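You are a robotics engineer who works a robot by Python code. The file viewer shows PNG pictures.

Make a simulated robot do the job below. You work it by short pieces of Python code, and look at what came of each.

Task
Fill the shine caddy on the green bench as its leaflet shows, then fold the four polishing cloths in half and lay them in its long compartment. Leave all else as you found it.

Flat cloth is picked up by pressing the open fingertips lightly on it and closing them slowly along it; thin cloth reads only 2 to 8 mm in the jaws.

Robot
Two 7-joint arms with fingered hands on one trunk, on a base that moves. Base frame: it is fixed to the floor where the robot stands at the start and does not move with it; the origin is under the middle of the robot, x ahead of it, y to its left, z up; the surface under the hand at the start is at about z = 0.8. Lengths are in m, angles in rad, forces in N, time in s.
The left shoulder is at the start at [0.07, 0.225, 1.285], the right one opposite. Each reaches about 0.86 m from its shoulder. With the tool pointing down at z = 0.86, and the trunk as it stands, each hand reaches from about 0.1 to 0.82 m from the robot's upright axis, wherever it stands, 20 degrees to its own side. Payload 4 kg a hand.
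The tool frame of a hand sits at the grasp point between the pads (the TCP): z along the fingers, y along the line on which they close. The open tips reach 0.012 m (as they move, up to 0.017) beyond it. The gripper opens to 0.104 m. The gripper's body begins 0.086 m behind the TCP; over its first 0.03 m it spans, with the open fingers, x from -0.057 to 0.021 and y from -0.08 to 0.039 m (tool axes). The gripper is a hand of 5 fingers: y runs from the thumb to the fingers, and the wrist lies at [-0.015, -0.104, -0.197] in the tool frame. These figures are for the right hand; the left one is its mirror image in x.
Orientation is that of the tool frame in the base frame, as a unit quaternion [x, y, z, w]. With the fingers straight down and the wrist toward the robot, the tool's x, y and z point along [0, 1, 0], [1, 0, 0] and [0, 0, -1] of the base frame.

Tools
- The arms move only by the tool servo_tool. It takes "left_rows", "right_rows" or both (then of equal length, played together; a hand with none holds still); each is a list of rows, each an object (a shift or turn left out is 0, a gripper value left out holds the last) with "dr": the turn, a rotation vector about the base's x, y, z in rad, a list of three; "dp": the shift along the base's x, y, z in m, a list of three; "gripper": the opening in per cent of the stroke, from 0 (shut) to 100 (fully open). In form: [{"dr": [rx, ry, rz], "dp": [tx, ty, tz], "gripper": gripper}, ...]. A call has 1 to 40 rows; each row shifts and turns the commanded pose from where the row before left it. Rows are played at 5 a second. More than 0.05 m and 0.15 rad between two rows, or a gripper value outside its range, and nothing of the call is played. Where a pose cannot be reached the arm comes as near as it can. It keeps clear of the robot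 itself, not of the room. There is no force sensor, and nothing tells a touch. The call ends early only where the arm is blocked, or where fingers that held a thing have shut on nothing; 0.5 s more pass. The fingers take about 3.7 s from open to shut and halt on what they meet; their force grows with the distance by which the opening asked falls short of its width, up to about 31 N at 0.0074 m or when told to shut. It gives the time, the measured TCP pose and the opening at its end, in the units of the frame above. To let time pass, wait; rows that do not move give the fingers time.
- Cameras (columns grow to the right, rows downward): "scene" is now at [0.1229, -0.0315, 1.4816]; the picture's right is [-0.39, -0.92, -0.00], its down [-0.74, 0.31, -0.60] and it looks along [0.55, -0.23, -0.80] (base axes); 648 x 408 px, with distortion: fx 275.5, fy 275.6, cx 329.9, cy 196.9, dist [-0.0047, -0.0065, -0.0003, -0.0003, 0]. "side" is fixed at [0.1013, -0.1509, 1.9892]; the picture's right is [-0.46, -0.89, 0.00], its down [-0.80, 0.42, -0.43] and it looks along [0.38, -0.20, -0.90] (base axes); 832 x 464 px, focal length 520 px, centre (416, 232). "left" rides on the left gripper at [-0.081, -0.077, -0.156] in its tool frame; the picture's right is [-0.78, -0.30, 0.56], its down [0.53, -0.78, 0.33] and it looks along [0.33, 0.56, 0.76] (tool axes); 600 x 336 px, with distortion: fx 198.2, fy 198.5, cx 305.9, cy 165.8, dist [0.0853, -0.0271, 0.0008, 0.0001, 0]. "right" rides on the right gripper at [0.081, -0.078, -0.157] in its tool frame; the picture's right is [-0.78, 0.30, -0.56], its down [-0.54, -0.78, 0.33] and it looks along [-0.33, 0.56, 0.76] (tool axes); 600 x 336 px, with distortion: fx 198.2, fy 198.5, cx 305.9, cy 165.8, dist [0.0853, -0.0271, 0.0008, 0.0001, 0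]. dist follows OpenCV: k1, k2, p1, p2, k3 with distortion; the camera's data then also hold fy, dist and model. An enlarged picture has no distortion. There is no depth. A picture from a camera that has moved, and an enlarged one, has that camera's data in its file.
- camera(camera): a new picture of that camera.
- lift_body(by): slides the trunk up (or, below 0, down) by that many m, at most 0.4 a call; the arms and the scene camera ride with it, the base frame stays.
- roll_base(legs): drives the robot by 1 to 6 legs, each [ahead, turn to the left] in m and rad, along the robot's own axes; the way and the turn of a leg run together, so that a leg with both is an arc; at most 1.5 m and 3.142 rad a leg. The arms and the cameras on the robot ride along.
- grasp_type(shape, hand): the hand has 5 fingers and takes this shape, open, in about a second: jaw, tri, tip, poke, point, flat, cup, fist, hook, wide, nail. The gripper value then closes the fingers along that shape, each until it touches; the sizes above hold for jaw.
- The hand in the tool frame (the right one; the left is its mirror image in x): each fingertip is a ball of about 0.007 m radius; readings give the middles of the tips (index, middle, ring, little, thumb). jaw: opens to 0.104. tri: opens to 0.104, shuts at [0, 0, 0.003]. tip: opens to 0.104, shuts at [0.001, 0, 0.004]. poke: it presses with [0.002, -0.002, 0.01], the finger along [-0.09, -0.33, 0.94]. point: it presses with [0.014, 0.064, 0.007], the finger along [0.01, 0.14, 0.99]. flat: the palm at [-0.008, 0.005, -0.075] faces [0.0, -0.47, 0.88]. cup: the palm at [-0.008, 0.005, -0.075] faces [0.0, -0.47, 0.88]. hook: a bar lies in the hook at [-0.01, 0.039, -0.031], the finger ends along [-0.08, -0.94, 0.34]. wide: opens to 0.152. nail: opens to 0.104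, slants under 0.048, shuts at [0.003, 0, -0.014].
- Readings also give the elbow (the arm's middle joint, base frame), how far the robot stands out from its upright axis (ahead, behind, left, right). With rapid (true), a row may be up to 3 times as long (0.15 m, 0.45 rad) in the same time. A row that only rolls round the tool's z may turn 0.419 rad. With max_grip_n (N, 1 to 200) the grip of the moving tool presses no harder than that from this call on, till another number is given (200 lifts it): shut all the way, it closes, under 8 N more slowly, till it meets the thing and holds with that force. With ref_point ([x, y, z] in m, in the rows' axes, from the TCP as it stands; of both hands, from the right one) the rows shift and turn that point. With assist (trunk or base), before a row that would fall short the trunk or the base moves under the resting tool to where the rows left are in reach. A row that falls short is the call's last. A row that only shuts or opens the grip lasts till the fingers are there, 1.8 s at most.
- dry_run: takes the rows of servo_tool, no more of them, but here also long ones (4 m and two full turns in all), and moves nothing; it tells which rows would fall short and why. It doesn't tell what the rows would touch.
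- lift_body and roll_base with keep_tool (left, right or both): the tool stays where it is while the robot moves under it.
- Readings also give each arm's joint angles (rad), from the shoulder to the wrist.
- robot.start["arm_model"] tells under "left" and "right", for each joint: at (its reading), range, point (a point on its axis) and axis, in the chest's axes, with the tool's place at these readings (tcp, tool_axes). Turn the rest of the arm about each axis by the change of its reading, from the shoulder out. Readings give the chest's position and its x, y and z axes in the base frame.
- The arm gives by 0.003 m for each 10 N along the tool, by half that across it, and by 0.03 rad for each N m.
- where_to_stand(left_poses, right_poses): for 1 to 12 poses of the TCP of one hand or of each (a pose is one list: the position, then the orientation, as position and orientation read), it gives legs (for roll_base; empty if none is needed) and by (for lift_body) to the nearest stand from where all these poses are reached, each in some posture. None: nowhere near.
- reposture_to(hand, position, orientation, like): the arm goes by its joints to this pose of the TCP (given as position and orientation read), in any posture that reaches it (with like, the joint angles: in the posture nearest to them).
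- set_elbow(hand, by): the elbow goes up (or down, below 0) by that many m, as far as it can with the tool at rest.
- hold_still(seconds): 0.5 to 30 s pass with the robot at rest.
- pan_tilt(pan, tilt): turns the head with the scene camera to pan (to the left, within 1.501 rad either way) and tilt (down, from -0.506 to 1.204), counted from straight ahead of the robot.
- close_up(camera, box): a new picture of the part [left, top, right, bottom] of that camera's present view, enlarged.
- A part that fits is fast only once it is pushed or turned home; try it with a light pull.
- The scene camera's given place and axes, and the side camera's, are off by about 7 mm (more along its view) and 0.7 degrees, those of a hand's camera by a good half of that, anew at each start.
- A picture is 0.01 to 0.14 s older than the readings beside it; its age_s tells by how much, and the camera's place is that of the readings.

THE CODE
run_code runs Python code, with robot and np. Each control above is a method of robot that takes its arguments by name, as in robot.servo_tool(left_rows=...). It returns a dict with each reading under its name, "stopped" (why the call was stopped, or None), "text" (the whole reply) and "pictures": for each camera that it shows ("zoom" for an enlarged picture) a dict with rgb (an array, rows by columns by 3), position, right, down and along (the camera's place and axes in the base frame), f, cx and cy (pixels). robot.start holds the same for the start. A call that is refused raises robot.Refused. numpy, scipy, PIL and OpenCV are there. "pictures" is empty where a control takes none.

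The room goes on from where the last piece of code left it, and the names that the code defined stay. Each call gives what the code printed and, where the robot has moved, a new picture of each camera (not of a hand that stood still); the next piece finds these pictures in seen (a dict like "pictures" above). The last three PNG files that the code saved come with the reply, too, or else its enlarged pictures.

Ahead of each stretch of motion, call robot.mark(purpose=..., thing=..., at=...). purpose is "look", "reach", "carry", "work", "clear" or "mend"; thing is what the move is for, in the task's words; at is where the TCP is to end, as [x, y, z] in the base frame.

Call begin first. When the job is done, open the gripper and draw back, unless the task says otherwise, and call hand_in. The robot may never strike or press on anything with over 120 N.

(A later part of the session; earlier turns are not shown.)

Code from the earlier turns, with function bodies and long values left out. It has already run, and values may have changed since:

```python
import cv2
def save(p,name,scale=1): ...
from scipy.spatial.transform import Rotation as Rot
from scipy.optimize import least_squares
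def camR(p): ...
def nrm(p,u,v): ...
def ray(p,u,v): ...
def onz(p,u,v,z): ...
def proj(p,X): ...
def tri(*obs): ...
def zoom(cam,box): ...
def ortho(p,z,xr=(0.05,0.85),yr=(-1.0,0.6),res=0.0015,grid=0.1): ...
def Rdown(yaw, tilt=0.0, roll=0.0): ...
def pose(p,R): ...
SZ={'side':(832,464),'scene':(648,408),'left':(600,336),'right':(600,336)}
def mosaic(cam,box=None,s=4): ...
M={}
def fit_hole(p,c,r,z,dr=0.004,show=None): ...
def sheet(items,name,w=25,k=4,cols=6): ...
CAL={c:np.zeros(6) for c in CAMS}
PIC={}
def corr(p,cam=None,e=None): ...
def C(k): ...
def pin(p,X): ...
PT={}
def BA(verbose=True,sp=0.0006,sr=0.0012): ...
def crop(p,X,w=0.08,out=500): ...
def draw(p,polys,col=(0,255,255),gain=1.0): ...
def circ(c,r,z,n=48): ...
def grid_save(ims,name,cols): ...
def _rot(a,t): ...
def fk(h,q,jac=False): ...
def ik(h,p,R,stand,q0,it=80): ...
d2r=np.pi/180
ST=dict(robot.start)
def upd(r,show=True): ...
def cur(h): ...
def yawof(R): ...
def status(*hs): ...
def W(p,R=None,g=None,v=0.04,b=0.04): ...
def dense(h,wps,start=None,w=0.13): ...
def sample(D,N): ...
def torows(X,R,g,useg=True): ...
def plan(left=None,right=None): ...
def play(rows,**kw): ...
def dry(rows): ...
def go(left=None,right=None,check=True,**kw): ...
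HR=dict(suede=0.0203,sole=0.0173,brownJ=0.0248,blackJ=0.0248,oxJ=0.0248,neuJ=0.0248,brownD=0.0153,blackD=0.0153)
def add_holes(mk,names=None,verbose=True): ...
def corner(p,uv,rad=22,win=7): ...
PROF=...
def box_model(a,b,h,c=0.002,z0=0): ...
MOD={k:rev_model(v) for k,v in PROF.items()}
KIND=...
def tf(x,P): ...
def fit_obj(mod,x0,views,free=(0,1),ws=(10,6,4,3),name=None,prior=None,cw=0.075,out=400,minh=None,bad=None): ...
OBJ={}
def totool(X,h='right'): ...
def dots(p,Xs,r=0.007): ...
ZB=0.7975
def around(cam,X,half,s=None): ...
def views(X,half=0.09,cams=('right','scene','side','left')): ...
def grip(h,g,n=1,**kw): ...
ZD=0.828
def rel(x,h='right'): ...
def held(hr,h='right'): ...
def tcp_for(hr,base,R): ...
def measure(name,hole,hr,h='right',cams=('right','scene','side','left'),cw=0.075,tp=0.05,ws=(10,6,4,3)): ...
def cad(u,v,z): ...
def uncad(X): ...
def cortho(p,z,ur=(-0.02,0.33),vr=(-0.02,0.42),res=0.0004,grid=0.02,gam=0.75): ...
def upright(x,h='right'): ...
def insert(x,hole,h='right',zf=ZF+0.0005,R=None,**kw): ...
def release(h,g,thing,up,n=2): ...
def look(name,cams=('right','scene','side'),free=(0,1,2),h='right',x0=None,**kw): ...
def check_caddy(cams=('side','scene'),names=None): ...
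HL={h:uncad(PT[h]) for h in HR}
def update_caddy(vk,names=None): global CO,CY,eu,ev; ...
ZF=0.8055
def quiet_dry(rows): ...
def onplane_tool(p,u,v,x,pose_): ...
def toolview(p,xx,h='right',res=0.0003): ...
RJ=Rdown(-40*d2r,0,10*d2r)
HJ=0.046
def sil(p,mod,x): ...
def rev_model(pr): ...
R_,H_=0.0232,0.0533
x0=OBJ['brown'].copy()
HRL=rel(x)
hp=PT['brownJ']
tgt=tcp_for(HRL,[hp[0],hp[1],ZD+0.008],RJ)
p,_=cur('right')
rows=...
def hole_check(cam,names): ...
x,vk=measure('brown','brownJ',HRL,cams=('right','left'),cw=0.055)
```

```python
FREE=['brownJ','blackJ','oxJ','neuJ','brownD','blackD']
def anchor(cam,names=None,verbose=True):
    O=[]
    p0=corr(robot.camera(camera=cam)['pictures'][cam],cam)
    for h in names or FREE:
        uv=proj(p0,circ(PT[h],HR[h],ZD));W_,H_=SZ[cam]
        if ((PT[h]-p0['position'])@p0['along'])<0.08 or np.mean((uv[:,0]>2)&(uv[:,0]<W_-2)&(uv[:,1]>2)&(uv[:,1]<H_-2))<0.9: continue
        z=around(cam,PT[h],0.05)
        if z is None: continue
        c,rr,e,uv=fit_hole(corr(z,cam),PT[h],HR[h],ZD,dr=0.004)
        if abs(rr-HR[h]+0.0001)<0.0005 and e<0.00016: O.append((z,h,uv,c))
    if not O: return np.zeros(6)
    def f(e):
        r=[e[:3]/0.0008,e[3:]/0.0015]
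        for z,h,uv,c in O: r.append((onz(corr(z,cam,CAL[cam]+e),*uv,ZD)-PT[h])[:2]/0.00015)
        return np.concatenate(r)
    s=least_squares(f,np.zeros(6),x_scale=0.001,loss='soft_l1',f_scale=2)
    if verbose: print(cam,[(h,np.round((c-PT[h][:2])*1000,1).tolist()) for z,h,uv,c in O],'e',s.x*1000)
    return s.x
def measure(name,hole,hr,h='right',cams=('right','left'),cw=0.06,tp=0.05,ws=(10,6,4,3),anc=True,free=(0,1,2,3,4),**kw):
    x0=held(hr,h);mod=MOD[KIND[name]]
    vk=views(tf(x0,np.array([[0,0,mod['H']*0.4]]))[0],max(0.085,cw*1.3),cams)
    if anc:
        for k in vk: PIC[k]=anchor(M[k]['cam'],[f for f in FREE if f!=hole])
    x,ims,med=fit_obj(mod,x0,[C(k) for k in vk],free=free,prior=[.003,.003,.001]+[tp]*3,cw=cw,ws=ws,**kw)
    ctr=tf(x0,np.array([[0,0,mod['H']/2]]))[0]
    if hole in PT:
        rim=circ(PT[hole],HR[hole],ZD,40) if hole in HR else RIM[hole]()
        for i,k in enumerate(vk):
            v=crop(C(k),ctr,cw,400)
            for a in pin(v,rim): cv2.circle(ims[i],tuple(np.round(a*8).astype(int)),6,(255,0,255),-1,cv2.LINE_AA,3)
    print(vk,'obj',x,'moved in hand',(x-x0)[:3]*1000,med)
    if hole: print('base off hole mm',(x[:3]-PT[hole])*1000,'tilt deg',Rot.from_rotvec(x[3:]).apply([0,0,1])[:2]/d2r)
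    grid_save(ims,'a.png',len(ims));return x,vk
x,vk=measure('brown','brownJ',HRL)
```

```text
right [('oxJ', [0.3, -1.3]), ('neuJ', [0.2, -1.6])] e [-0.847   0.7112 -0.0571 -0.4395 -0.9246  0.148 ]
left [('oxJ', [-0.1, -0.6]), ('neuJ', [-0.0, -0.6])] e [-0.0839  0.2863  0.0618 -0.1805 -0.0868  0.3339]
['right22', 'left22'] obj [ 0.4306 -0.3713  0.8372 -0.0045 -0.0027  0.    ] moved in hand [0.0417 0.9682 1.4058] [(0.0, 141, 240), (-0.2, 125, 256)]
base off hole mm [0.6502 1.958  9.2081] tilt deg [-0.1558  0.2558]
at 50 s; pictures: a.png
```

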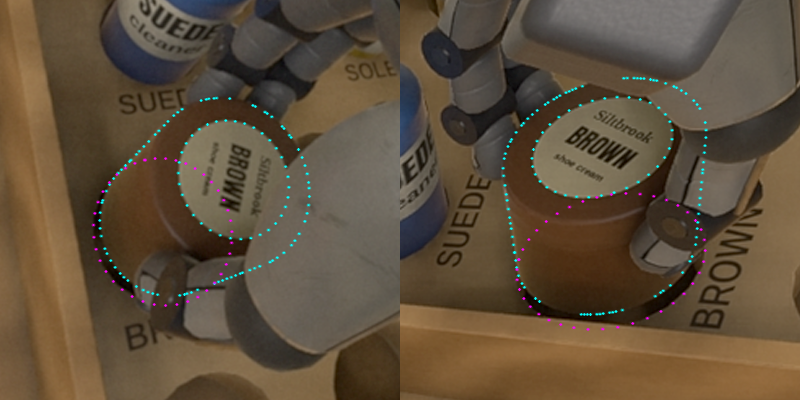

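```python
HRL=insert(x,'brownJ',zf=ZF+0.0012,R=cur('right')[1]);status('right');print(ST['right_fingertips'])
x,vk=measure('brown','brownJ',HRL,minh=0.832)
p,R=cur('right');print([uncad(R.apply(t)+p)-HL['brownJ'] for t in ST['right_fingertips']])
save(around('right',p,0.08),'b.png',1.5)
```

```text
right [ 0.4311 -0.3754  0.8522] yaw -39.8 z [ 0.1085  0.1301 -0.9855] w 0.0396 q [0.284, -0.002, -1.038, 1.731, -0.412, -1.723, 1.559] elb [0.143, -0.591, 0.971]
t 52.1 base [-0.0003, -0.3602, -0.134] chest [-0.0002, -0.3624, 1.285]
[[0.0085, 0.0232, 0.0042], [-0.0094, 0.0247, 0.0033], [-0.0248, -0.005, -0.0648], [-0.0371, -0.0062, -0.07], [0.0007, -0.0319, 0.003]]
right [('oxJ', [0.3, -1.3]), ('neuJ', [0.4, -1.7])] e [-0.8281  0.7824 -0.0148 -0.6058 -0.5173  0.5438]
left [('oxJ', [-0.1, -0.6]), ('neuJ', [-0.1, -0.7])] e [ 0.0177  0.2482  0.1596 -0.3193 -0.1409  0.4011]
['right23', 'left23'] obj [ 0.4324 -0.3752  0.8056 -0.0113 -0.0663  0.    ] moved in hand [ 3.1474 -1.9827 -1.8088] [(0.0, 95, 238), (0.2, 62, 261)]
base off hole mm [  2.3976  -1.9247 -22.4006] tilt deg [-3.7974  0.6462]
[array([ 0.0254, -0.0082]), array([ 0.0163, -0.0235]), array([-0.0234, -0.0279]), array([-0.032 , -0.0378]), array([-0.0239,  0.0175])]
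at 52 s; pictures: scene, right, side, a.png, b.png
```

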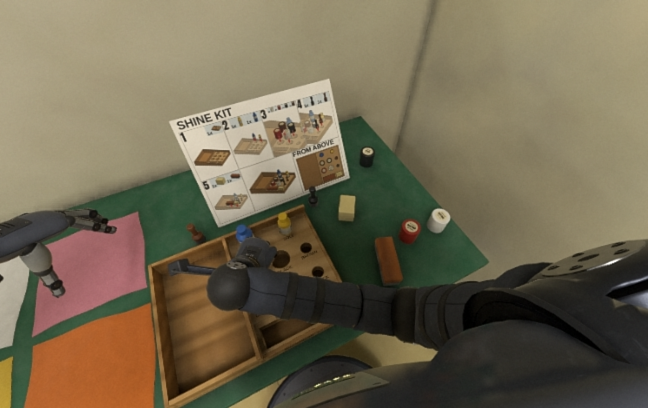

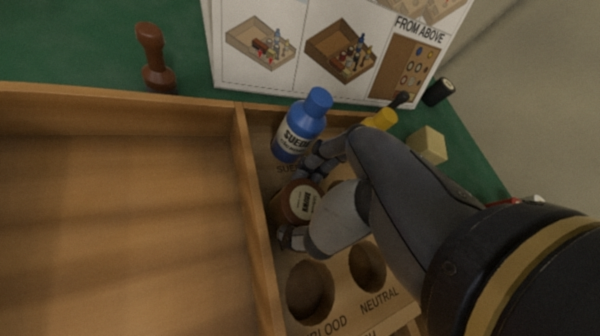

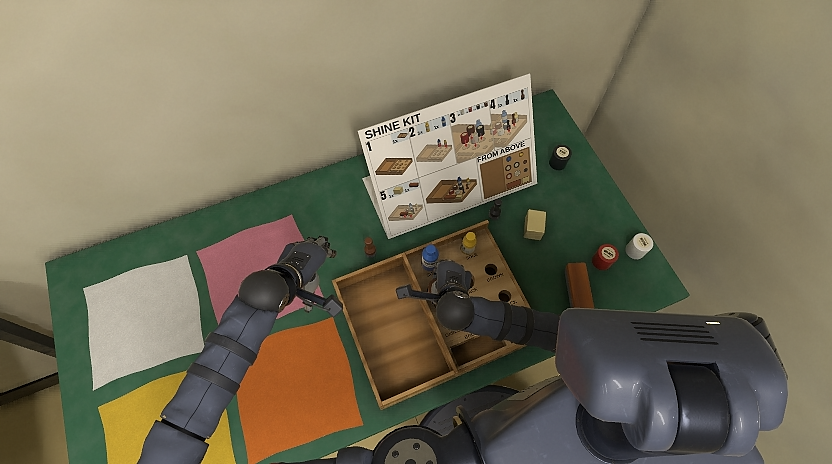

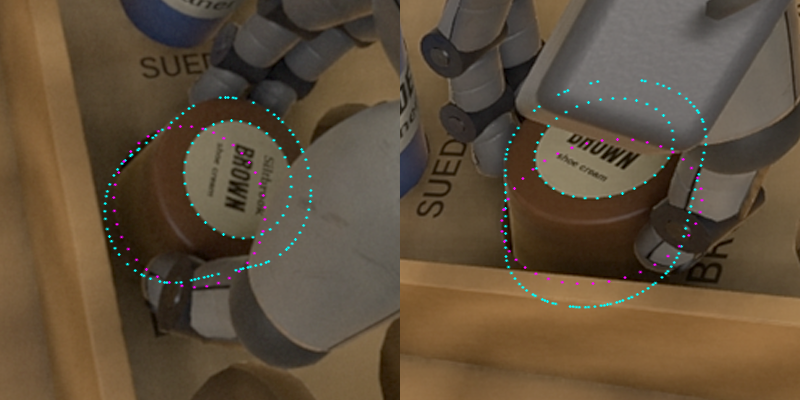

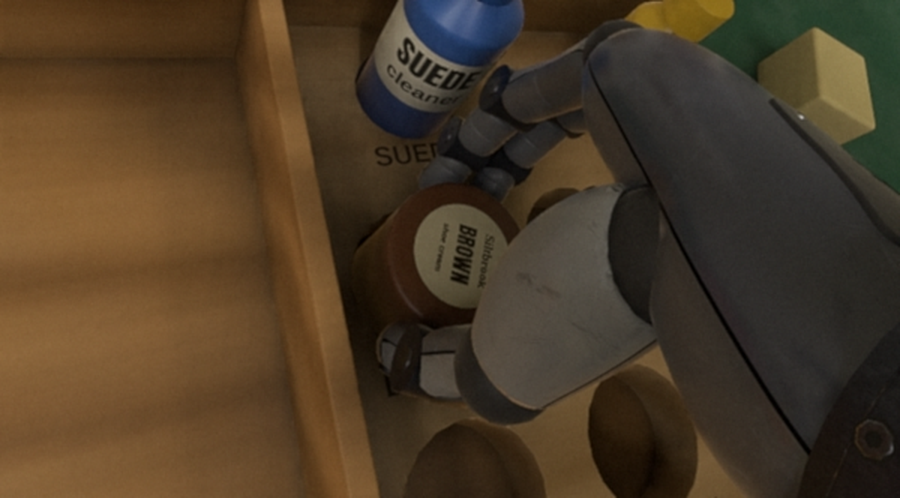

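```python
p,Rp=cur('right')
release('right',53,'brown shoe cream jar',0.95);print(ST['right_gripper_width'],cur('right')[0]-p,ST['right_fingertips'])
FREE.remove('brownJ')
c=OBJ['black'];RK=Rdown(-5*d2r)
robot.mark(purpose='reach',thing='black shoe cream jar',at=[float(c[0]),float(c[1]),ZB+HJ])
r=go(right=[W([p[0]-0.003,p[1],0.95],v=0.03,b=0.025),W([0.50,-0.72,0.95],Rdown(-15*d2r),g=65,b=0.12),W([c[0],c[1],0.915],RK,g=70,b=0.04),W([c[0],c[1],ZB+HJ],v=0.025)])
status('right')
x0=c.copy();x0[2]=ZB
x=look('black',x0=x0,free=(0,1))
vk=views(cad(0.17,0.11,ZD),0.17,('side','scene'));update_caddy(vk,FREE)
def seated(n,h,cams=('side','scene','left')):
    vk=views([*PT[h][:2],0.85],0.09,cams)
    y,ims,med=fit_obj(MOD[KIND[n]],[*PT[h][:2],0.806,0,0,0],[C(k) for k in vk],free=(0,1,2,3,4),minh=0.83,prior=[.003,.003,.004,.02,.02,.02]);OBJ[n]=y
    print('seated',n,'z %.4f'%y[2],'off',(y[:2]-PT[h][:2])*1000,'tilt',y[3:5]/d2r,med);grid_save(ims,'b.png',len(ims))
seated('brown','brownJ')
```

```text
0.0552 [ 0.0001 -0.0004 -0.0002] [[0.0091, 0.034, 0.0042], [-0.009, 0.0347, 0.0041], [-0.0248, -0.0064, -0.057], [-0.0369, -0.0088, -0.0628], [0.0008, -0.0357, 0.003]]
right [ 0.6101 -0.8389  0.8433] yaw -5.4 z [ 0.003   0.0027 -1.    ] w 0.073 q [0.681, 0.618, -0.543, 0.993, 0.801, -0.834, -0.005] elb [0.199, -0.801, 1.082]
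t 58.3 base [-0.0003, -0.3602, -0.134] chest [-0.0003, -0.3625, 1.2848]
black [ 0.61   -0.8387  0.7975  0.      0.      0.    ] [(-0.2, 118, 215), (0.2, 120, 219), (-0.0, 99, 222)] in tool [ 0.0745 -0.288  45.7998]
caddy shift mm [-0.015  -0.0282] turn deg 0.00 n 10 res 0.00011714692760333989
seated brown z 0.8060 off [ 0.2521 -3.0897] tilt [-1.7646 -1.748 ] [(-0.2, 98, 197), (-0.1, 110, 214), (-0.2, 115, 224)]
at 58 s; pictures: scene, right, side, a.png, b.png
```

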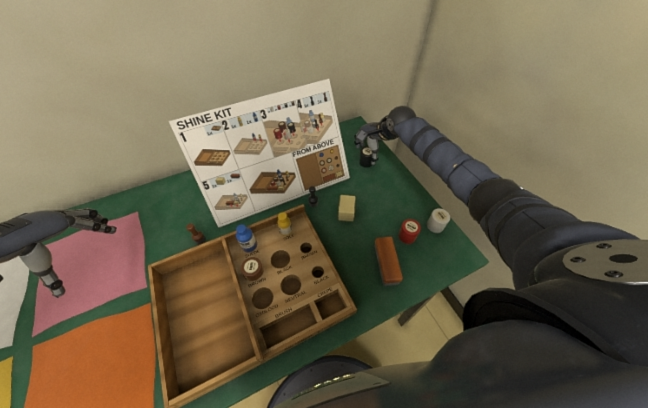

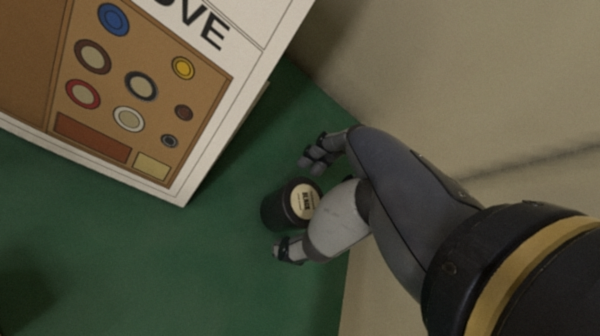

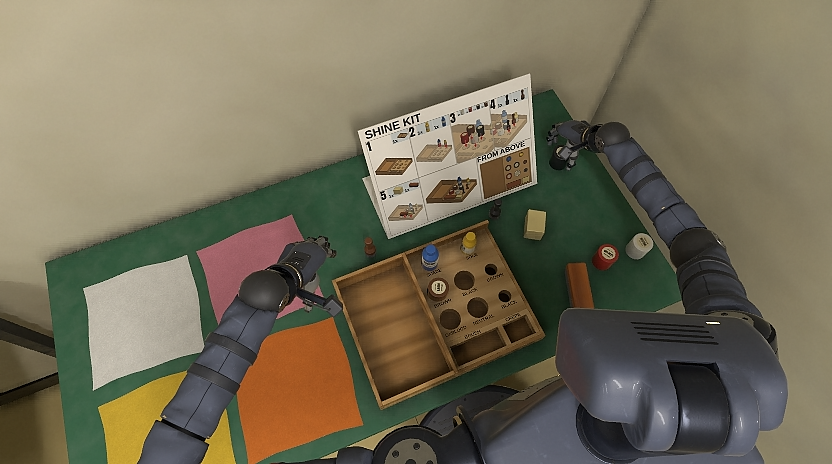

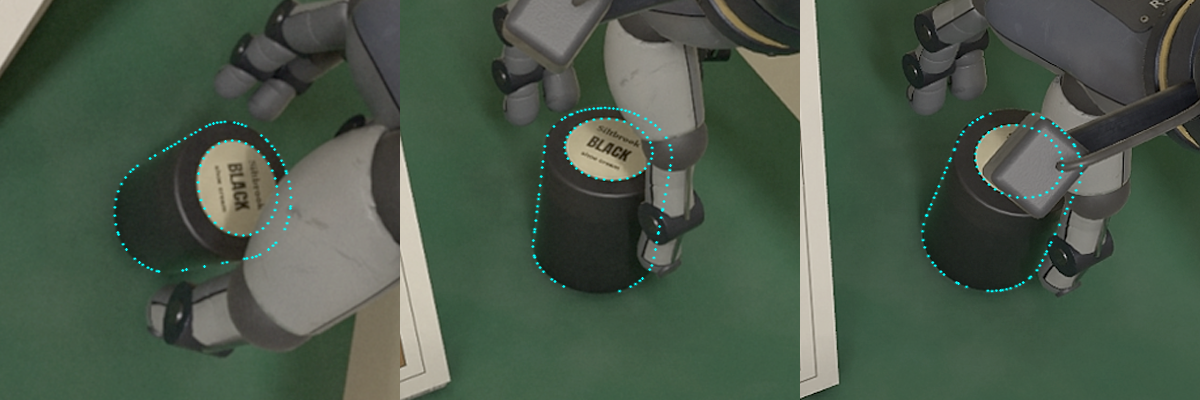

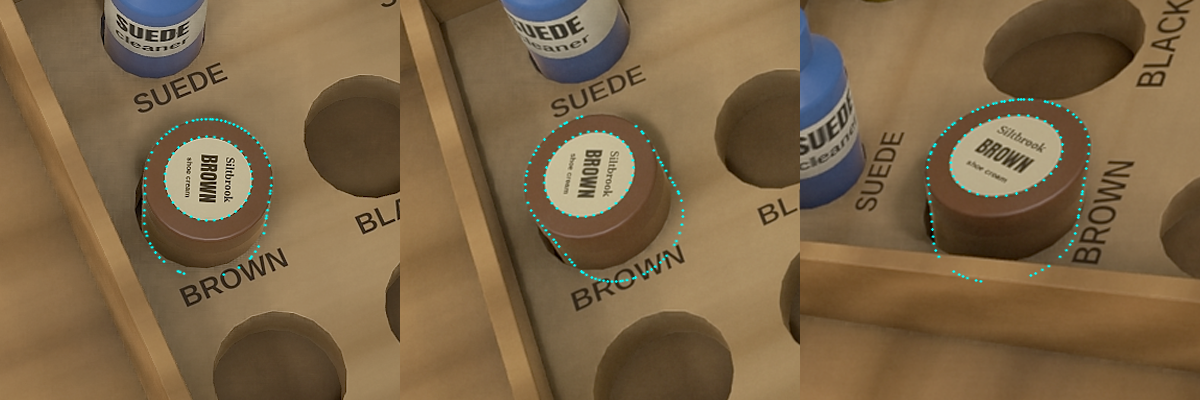

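```python
OBJ['black']=x
r=grip('right',0,max_grip_n=10);print(ST['right_gripper_width'],ST['right_fingertips'])
x=look('black',free=(0,1,3,4))
assert 0.036<ST['right_gripper_width']<0.048 and np.abs(x[3:5]).max()<0.08
HRL=rel(x);hp=PT['blackJ'];R1=Rdown(5*d2r)
tgt=tcp_for(HRL,[hp[0],hp[1],ZD+0.007],R1);p,_=cur('right')
robot.mark(purpose='carry',thing='black shoe cream jar',at=[float(tgt[0]),float(tgt[1]),0.852])
r=go(right=[W([p[0],p[1],0.915],v=0.03,b=0.03),W([0.40,-0.70,0.92],b=0.15),W([0.385,-0.465,0.915],R1,b=0.04),W([tgt[0],tgt[1],0.90],v=0.02,b=0.015),W(tgt,v=0.01)])
status('right')
x,vk=measure('black','blackJ',HRL,cams=('right','left','side'))
```

```text
0.0389 [[0.0079, 0.0241, 0.0044], [-0.0087, 0.0251, 0.0048], [-0.026, -0.0068, -0.0618], [-0.0361, -0.0082, -0.0658], [-0.0008, -0.0325, 0.0026]]
black [ 0.6098 -0.8387  0.7975 -0.0011  0.0018  0.    ] [(-0.2, 122, 219), (0.2, 123, 218), (-0.0, 117, 226)] in tool [ 0.4297 -0.4532 46.1004]
right [ 0.4262 -0.4429  0.8808] yaw 5.4 z [-0.0031  0.0055 -1.    ] w 0.0389 q [0.328, 0.332, -0.925, 2.023, 0.031, -1.466, 0.78] elb [0.139, -0.702, 0.989]
t 64.8 base [-0.0003, -0.3602, -0.134] chest [-0.0001, -0.3624, 1.285]
right [('oxJ', [-0.1, 0.4]), ('neuJ', [-0.1, 0.1])] e [-0.0353  0.2304  0.5312  0.0053  0.1113 -0.0125]
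left [('oxJ', [-0.1, -0.5]), ('neuJ', [-0.1, -0.5]), ('blackD', [-0.0, -0.5])] e [-0.1341  0.2907  0.0191 -0.1124 -0.0739  0.2618]
side [('oxJ', [-0.2, 0.0]), ('neuJ', [-0.4, -0.1]), ('blackD', [-0.3, 0.0])] e [-0.0212 -0.0259  0.0235  0.1554 -0.1435 -0.2591]
['right28', 'left28', 'side28'] obj [ 0.4252 -0.4428  0.8345 -0.0088  0.0179  0.1895] moved in hand [-0.3963 -0.5261 -0.2216] [(-0.2, 130, 250), (-0.4, 154, 271), (0.2, 100, 228)]
base off hole mm [0.228  0.2965 6.4826] tilt deg [0.9729 0.5976]
at 65 s; pictures: scene, right, side, a.png
```

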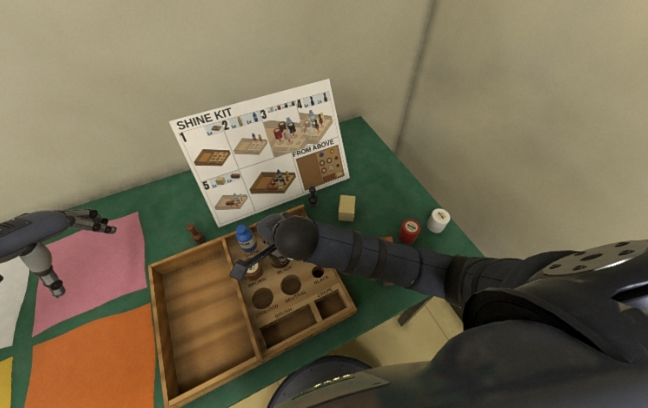

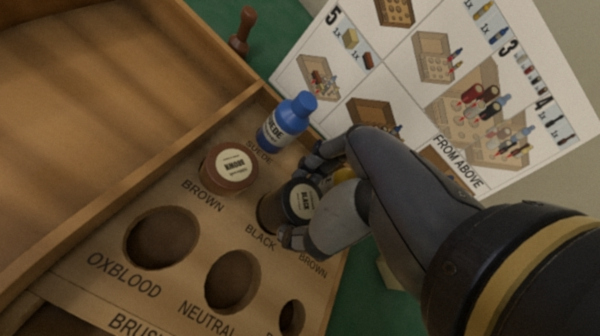

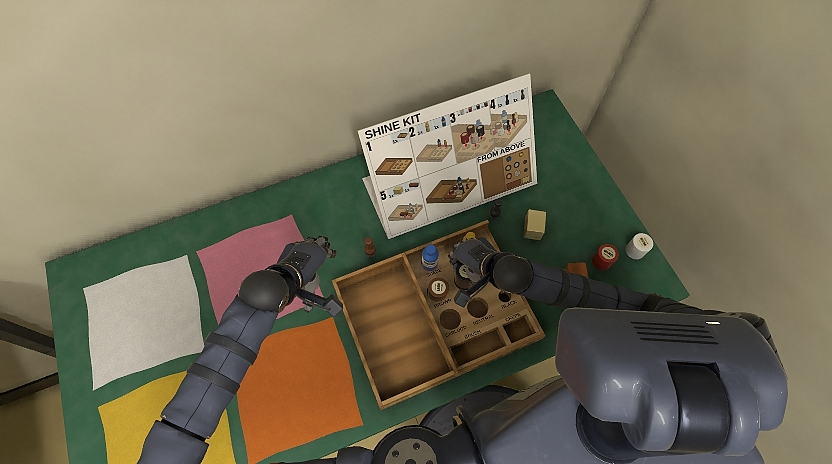

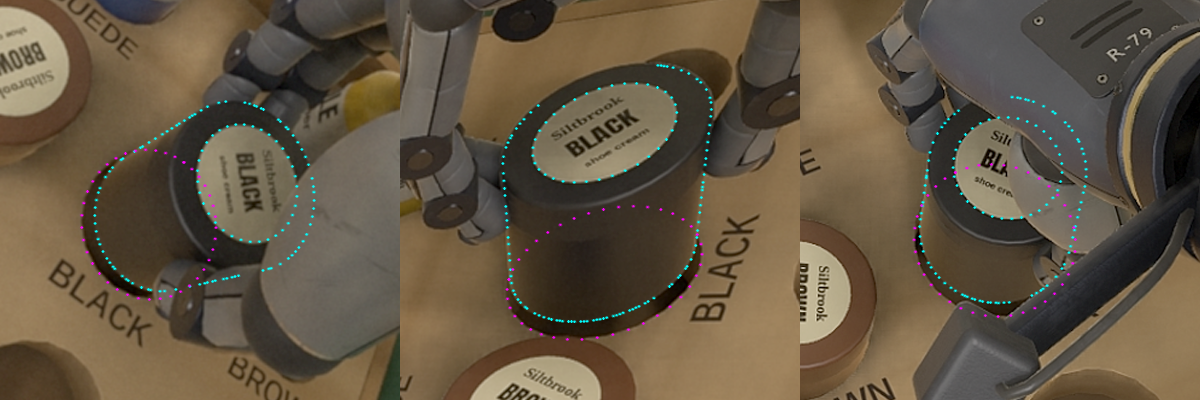

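```python
HRL=insert(x,'blackJ',zf=ZF+0.0005);status('right')
x,vk=measure('black','blackJ',HRL,minh=0.832,tp=0.01)
vb=['side1','scene1','scene2','right0'];vc=['side0','scene0','scene2','right2']
MOD['crepe']=box_model(0.059,0.044,0.045,0.002)
y,ims,med=fit_obj(MOD['crepe'],[0.4745,-0.673,ZB,0,0,-36*d2r],[C(k) for k in vc],free=(0,1,5),ws=(14,10,6,4,3));print(y,med);OBJ['crepe']=y;grid_save(ims,'b.png',4)
save(cortho(C('side1'),0.838,ur=(-0.02,0.17),vr=(-0.38,-0.08),res=0.0004),'c.png')
```

```text
right [ 0.425 -0.438  0.859] yaw 5.7 z [ 0.0232  0.0167 -0.9996] w 0.0394 q [0.288, 0.34, -0.942, 1.979, -0.019, -1.367, 0.801] elb [0.127, -0.703, 0.985]
t 66.3 base [-0.0004, -0.3602, -0.134] chest [-0.0016, -0.3605, 1.2851]
right [('oxJ', [0.0, 0.3]), ('neuJ', [-0.0, -0.1])] e [-0.153   0.3129  0.5395  0.0068 -0.0093 -0.0347]
left [('oxJ', [0.1, -0.6]), ('neuJ', [0.0, -0.6]), ('brownD', [0.1, -0.7]), ('blackD', [0.1, -0.7])] e [-0.0264  0.3236  0.0257 -0.2604 -0.0145  0.3335]
['right29', 'left29'] obj [ 0.4282 -0.4474  0.8118 -0.1963 -0.0461  0.1937] moved in hand [ 2.9753 -9.9883 -0.9065] [(0.2, 27, 233), (-0.1, 78, 251)]
base off hole mm [  3.2242  -4.2759 -16.2309] tilt deg [-3.6882 10.8451]
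[ 0.4747 -0.6734  0.7975  0.      0.     -0.6429] [(-0.0, 152, 157), (-0.2, 129, 156), (-0.4, 117, 153), (-0.9, 107, 150)]
at 66 s; pictures: scene, right, side, a.png, b.png, c.png
```

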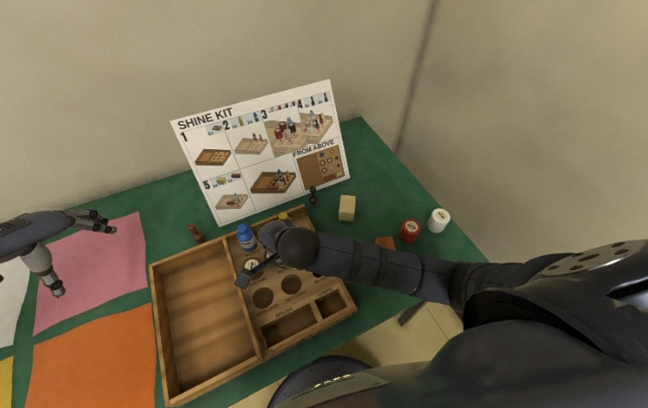

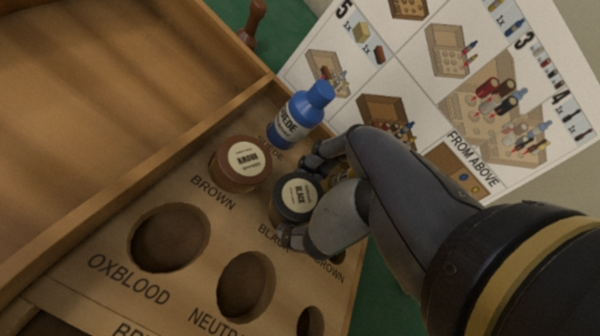

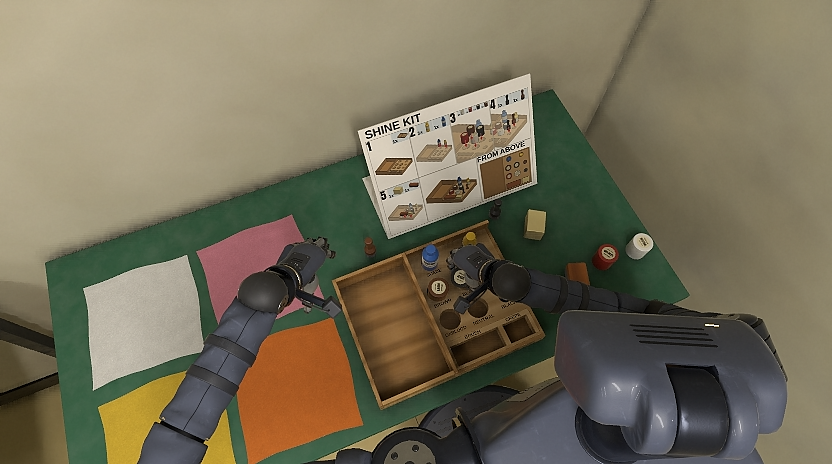

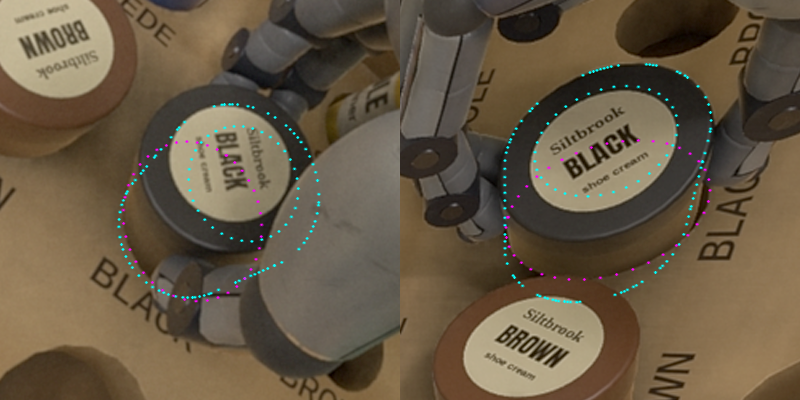

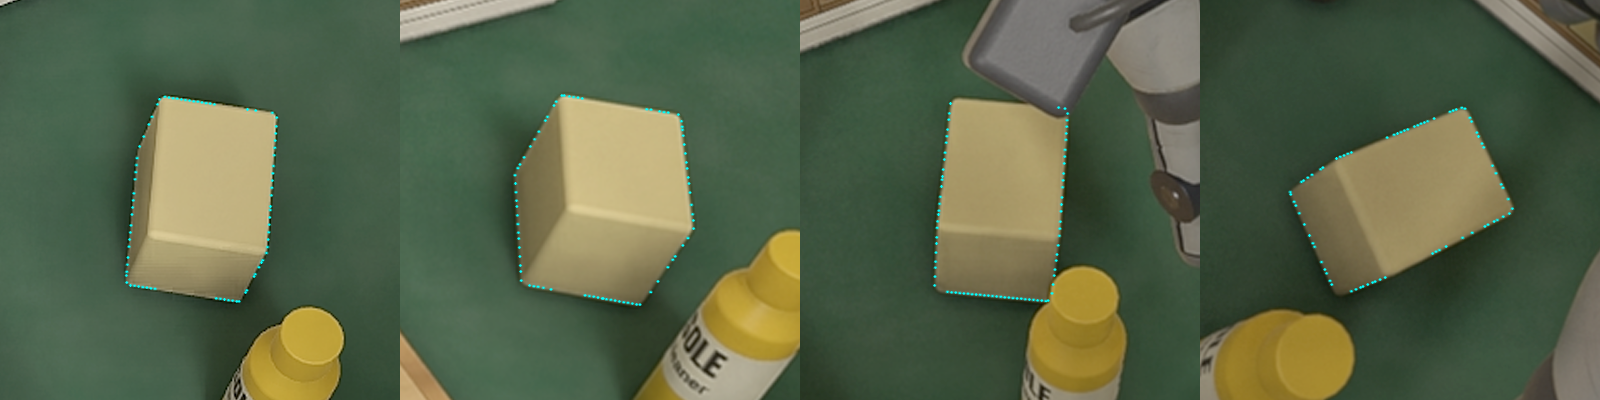

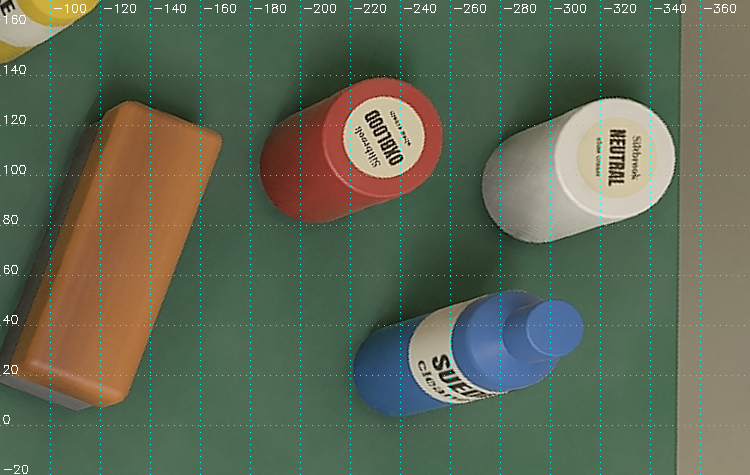

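```python
print(r['text'][:1200]); print(ST['right_fingertips'],ST['right_joint angles'],ST['right_elbow'])
X=np.array([0.46,-0.47,0.88])
save(around('left',X,0.10),'a.png',1.6);save(around('side',X,0.10),'b.png',1.3);save(around('right',X,0.08),'c.png',1.5)
p,R=cur('right');print([R.apply(t)+p for t in ST['right_fingertips']]);print(totool(OBJ['yellow'][:3]+[0,0,0.0935]))
```

```text
t: 64.8
left_position: [0.4962, -0.144, 1.0395]
left_orientation: [0.92, 0.392, 0.0, -0.001]
left_gripper_width: 0.1037
left_shape: jaw
left_fingertips: [[-0.0066, 0.0583, 0.0031], [0.0112, 0.0587, 0.0036], [0.0283, 0.0593, 0.0001], [0.0435, 0.0573, -0.0189], [-0.0001, -0.0589, 0.0018]]
left_joint angles: [1.213, 1.395, -1.344, 2.126, 1.374, -0.857, 0.129]
left_elbow: [0.215, 0.16, 1.262]
right_position: [0.4262, -0.4429, 0.8808]
right_orientation: [0.673, 0.74, 0.001, -0.003]
right_gripper_width: 0.0389
right_shape: tri
right_fingertips: [[0.0079, 0.0241, 0.0044], [-0.0087, 0.0251, 0.0048], [-0.025, -0.0056, -0.0661], [-0.0385, -0.0056, -0.0697], [-0.0008, -0.0325, 0.0026]]
right_joint angles: [0.328, 0.332, -0.925, 2.023, 0.031, -1.466, 0.78]
right_elbow: [0.139, -0.702, 0.989]
right joints allow a turn about the tool's z of: [1.047, -4.189]
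trunk travel left (down, up): [-0.78, 0.16]
robot x, y, heading: [-0.0003, -0.3602, -0.134]
stands out: [0.54, 0.27, 0.62, 0.39]
chest position: [-0.0001, -0.3624, 1.285]
chest axes: [[0.9911, -0.1329, -0.0002], [0.1329, 0.9911, -0.0002], [0.0003, 0.0001, 1.0]]
head pan, tilt: [-0.401, 0.927]
[[0.0093, 0.0245, 0.0043], [-0.009, 0.0245, 0.0028], [-0.025, -0.0056, -0.0661], [-0.0385, -0.0056, -0.0697], [0.0011, -0.0308, 0.003]] [0.288, 0.34, -0.942, 1.979, -0.019, -1.367, 0.801] [0.127, -0.703, 0.985]
[array([ 0.4486, -0.4263,  0.8554]), array([ 0.4503, -0.4445,  0.8567]), array([ 0.4204, -0.4645,  0.9246]), array([ 0.4216, -0.478 ,  0.928 ]), array([ 0.3943, -0.4399,  0.8553])]
[-0.058   0.0624 -0.0408]
at 66 s; pictures: a.png, b.png, c.png
```

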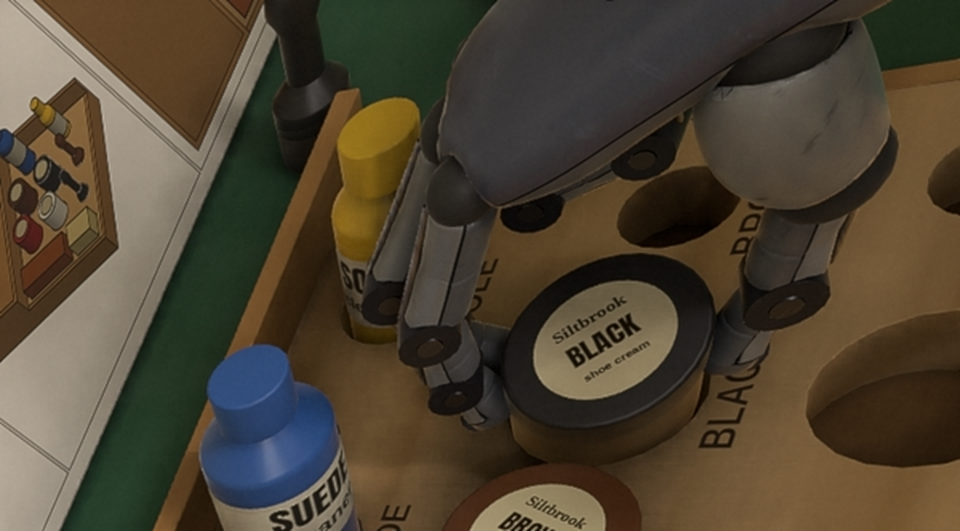

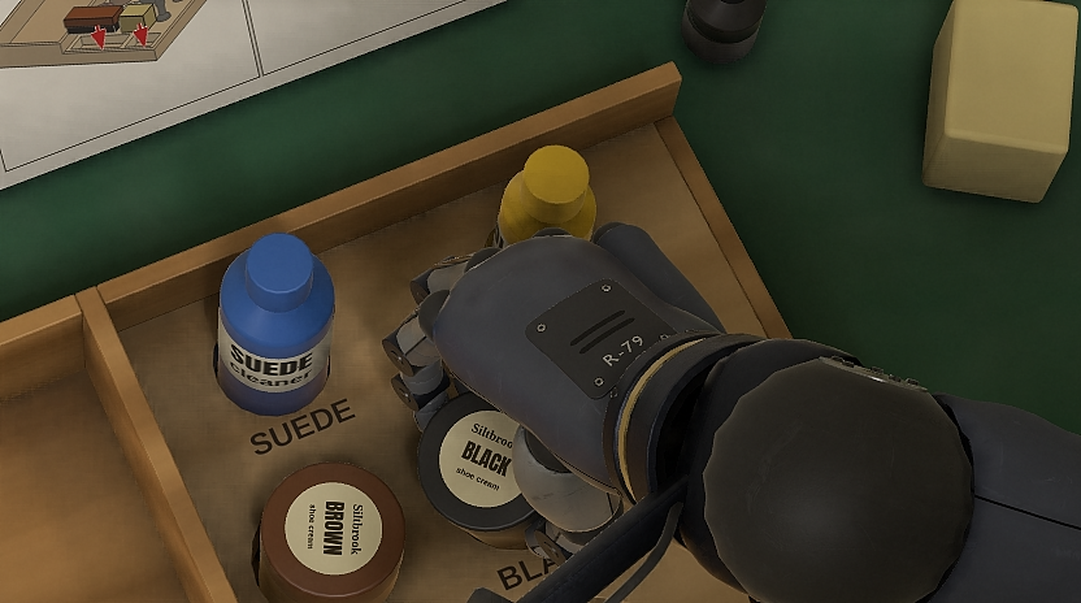

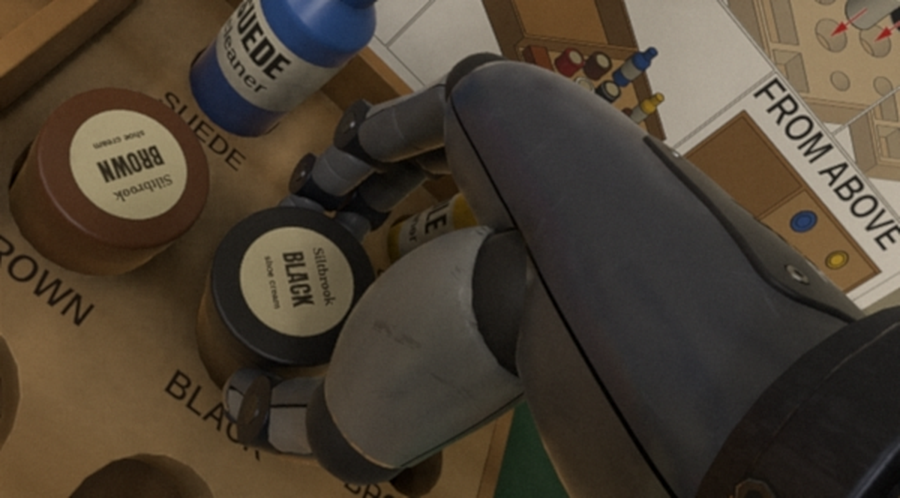

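```python
vk=views([0.425,-0.44,0.85],0.07,('right','left','side'))
for k in vk: PIC[k]=anchor(M[k]['cam'],['oxJ','neuJ','blackD'],False)
V=[C(k) for k in vk]
cr=[crop(v,[0.425,-0.44,0.85],0.045,500) for v in V]
def label_center(v):
    g=v['rgb'].astype(int);m=((g[...,0]>95)&(g[...,1]>85)&(g[...,1]>0.84*g[...,0])&(g[...,2]<0.85*g[...,0])).astype(np.uint8)
    m=cv2.morphologyEx(m,cv2.MORPH_OPEN,np.ones((3,3)));cs,_=cv2.findContours(m,cv2.RETR_EXTERNAL,cv2.CHAIN_APPROX_NONE)
    cs=[c for c in cs if cv2.contourArea(c)>3000];c=min(cs,key=lambda c:np.linalg.norm(c[:,0].mean(0)-250));return cv2.fitEllipse(cv2.convexHull(c))
E=[label_center(v) for v in cr[:2]];print(E)
X,e=tri(*[(v,*E_[0]) for v,E_ in zip(cr,E)]);print(X,e,X-PT['blackJ'])
for t0 in (-0.05,-0.12,-0.2):
    ax=Rot.from_rotvec([t0,0,0]).apply([0,0,0.0535])
    y,ims,med=fit_obj(MOD['jar'],[*(X-ax),t0,0,0],V,free=(0,1,2,3,4),minh=0.83,cw=0.045,ws=(10,8,6,4,3));print(y,(y[:3]-PT['blackJ'])*1000,y[3:5]/d2r,med)
grid_save(ims,'a.png',3);grid_save([(255*(v['rgb']/255.)**0.6).astype(np.uint8) for v in cr],'b.png',3)
```

```text
[((255.5885467529297, 195.75440979003906), (178.63189697265625, 197.28781127929688), 124.07498168945312), ((249.96949768066406, 222.96234130859375), (176.2383270263672, 252.31578063964844), 61.910011291503906)]
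[ 0.4233 -0.4288  0.8697] [0.0002, 0.0002] [-0.0017  0.0142  0.0417]
[ 0.4256 -0.447   0.821  -0.363  -0.0375  0.    ] [ 0.6902 -3.9272 -6.9904] [-20.7989  -2.1478] [(-0.3, 98, 284), (-0.1, 149, 282), (-0.2, 51, 268)]
[ 0.4257 -0.447   0.821  -0.3626 -0.0385  0.    ] [ 0.7431 -3.9414 -7.0379] [-20.7734  -2.205 ] [(-0.2, 101, 278), (-0.2, 147, 290), (0.0, 57, 264)]
[ 0.4256 -0.4468  0.8209 -0.3591 -0.0371  0.    ] [ 0.6606 -3.7589 -7.0781] [-20.5738  -2.1246] [(-0.1, 98, 284), (-0.2, 153, 289), (-0.2, 50, 272)]
at 66 s; pictures: a.png, b.png
```

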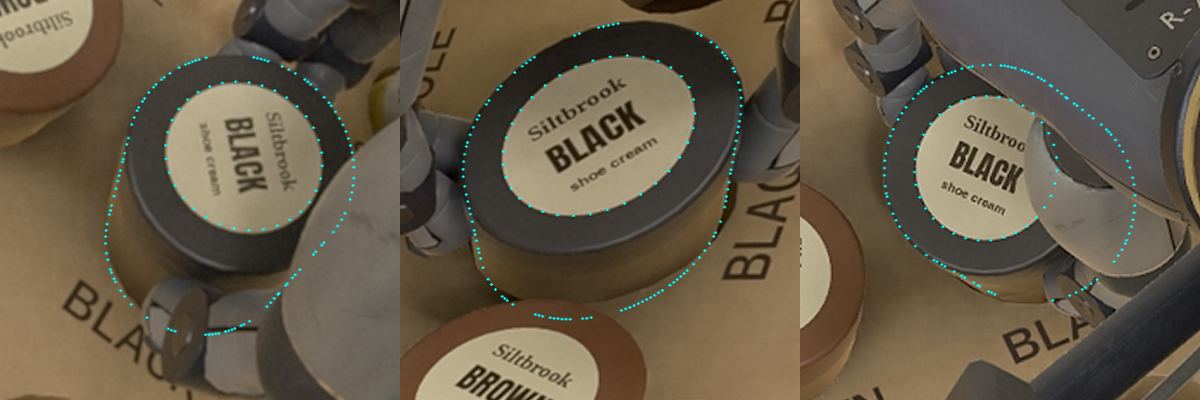

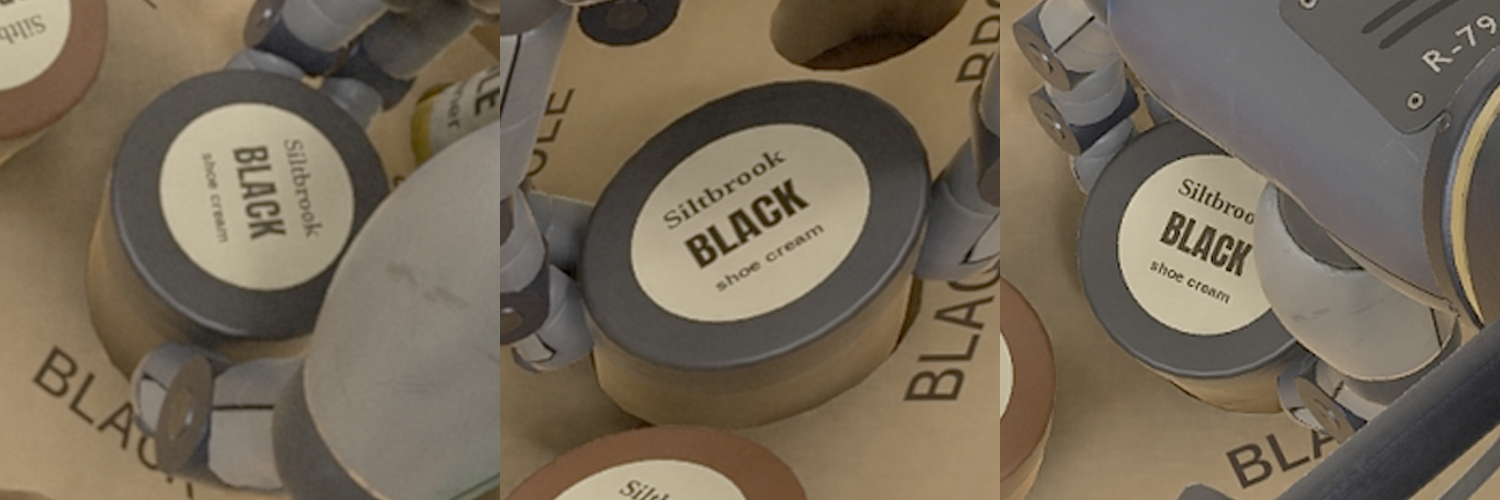

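```python
xj=y.copy();HRN=rel(xj)
# last commanded pose, rebuilt from the hover reading
Rh=Rot.from_quat([0.673,0.74,0.001,-0.003]);axh=Rot.from_rotvec([-0.0088,0.0179,0.1895]).apply([0,0,1]);Rc=Rot.from_rotvec(np.cross(axh,[0,0,1]))*Rh
pc=tcp_for(HRL,[*PT['blackJ'][:2],ZF+0.0005],Rc);print(pc,cur('right')[0]-pc,(cur('right')[1]*Rc.inv()).as_rotvec())
pm,Rm=cur('right');axj=Rot.from_rotvec(xj[3:]).apply([0,0,1]);vv_=np.cross(axj,[0,0,1]);vv_*=np.arccos(axj[2])/np.linalg.norm(vv_)
hp=PT['blackJ'];Rz=Rot.from_euler('z',6*d2r)
Ra=Rot.from_rotvec(vv_*0.3)*Rm;Rb=Rz*Rot.from_rotvec(vv_)*Rm
wps=[W(pm+[0,0.001,0.003],Rm,v=0.006,b=0.002),W(tcp_for(HRN,[hp[0],hp[1]-0.001,0.830],Ra),Ra,v=0.006,b=0.003),W(tcp_for(HRN,[hp[0],hp[1],0.833],Rb),Rb,v=0.005)]
D=dense('right',wps,start=(pc,Rc),w=0.08);N=int(np.ceil(D['T'][-1]));rows={'right_rows':torows(*sample(D,N),useg=False)}
print(N,wps[-1]['p'],dry(rows))
```

```text
[ 0.4252 -0.4437  0.8523] [-0.0002  0.0057  0.0067] [ 0.0007 -0.0094  0.0042]
10 [ 0.4263 -0.4481  0.8718] every row is in reach
right fingertips at the last pose, as now bent (base frame): [[0.448, -0.434, 0.872], [0.451, -0.451, 0.867], [0.429, -0.496, 0.925], [0.43, -0.509, 0.924], [0.395, -0.452, 0.869]]
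at 66 s; pictures: scene, side
```

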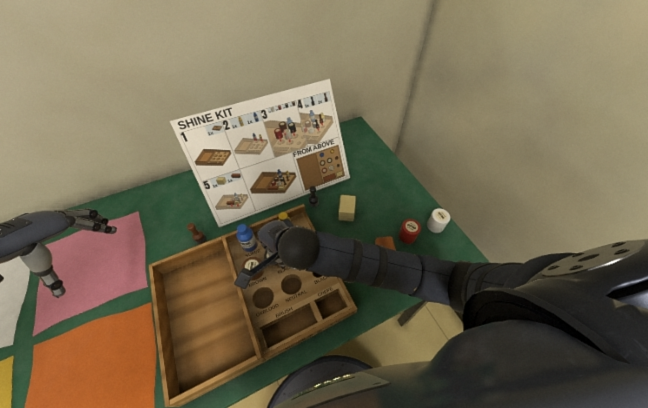

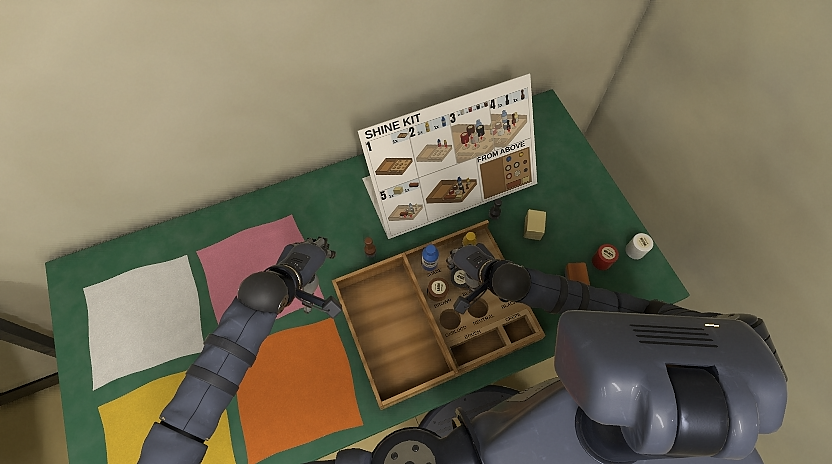

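```python
robot.mark(purpose='mend',thing='black shoe cream jar',at=[0.426,-0.448,0.872])
r=play(rows);status('right');print(ST['right_fingertips'])
x,vk=measure('black','blackJ',HRN,cams=('right','left','side'),ws=(16,12,8,6,4,3),tp=0.1)
```

```text
right [ 0.4264 -0.4489  0.8718] yaw 11.0 z [-0.0446  0.3547 -0.9339] w 0.0389 q [0.258, 0.524, -0.794, 1.991, 0.443, -1.021, 0.717] elb [0.106, -0.758, 1.006]
t 68.5 base [-0.0003, -0.3602, -0.134] chest [-0.0001, -0.3626, 1.2853]
[[0.0094, 0.024, 0.003], [-0.0081, 0.0241, 0.0042], [-0.025, -0.0056, -0.0661], [-0.0385, -0.0056, -0.0697], [-0.0006, -0.0308, 0.0026]]
right [('oxJ', [-0.2, 1.8]), ('neuJ', [-0.2, 1.4]), ('brownD', [0.0, 0.8])] e [ 0.7941  0.9911  1.0784 -0.1342  0.173  -0.9656]
left [('oxJ', [-0.0, -0.7]), ('neuJ', [-0.0, -0.7]), ('blackD', [-0.0, -0.8])] e [-0.1143  0.4075  0.0198 -0.24   -0.0674  0.2984]
side [('oxJ', [-0.2, 0.0]), ('neuJ', [-0.3, -0.1]), ('blackD', [-0.3, 0.0])] e [-0.0286 -0.0278  0.002   0.1535 -0.1414 -0.2269]
['right31', 'left31', 'side31'] obj [ 0.4255 -0.4423  0.8306  0.1034 -0.004   0.1006] moved in hand [ 0.1901  2.0025 -2.348 ] [(-0.4, 126, 241), (-0.7, 156, 275), (-0.6, 124, 238)]
base off hole mm [0.5136 0.8    2.6458] tilt deg [ 0.0699 -5.9169]
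at 69 s; pictures: scene, right, side, a.png
```

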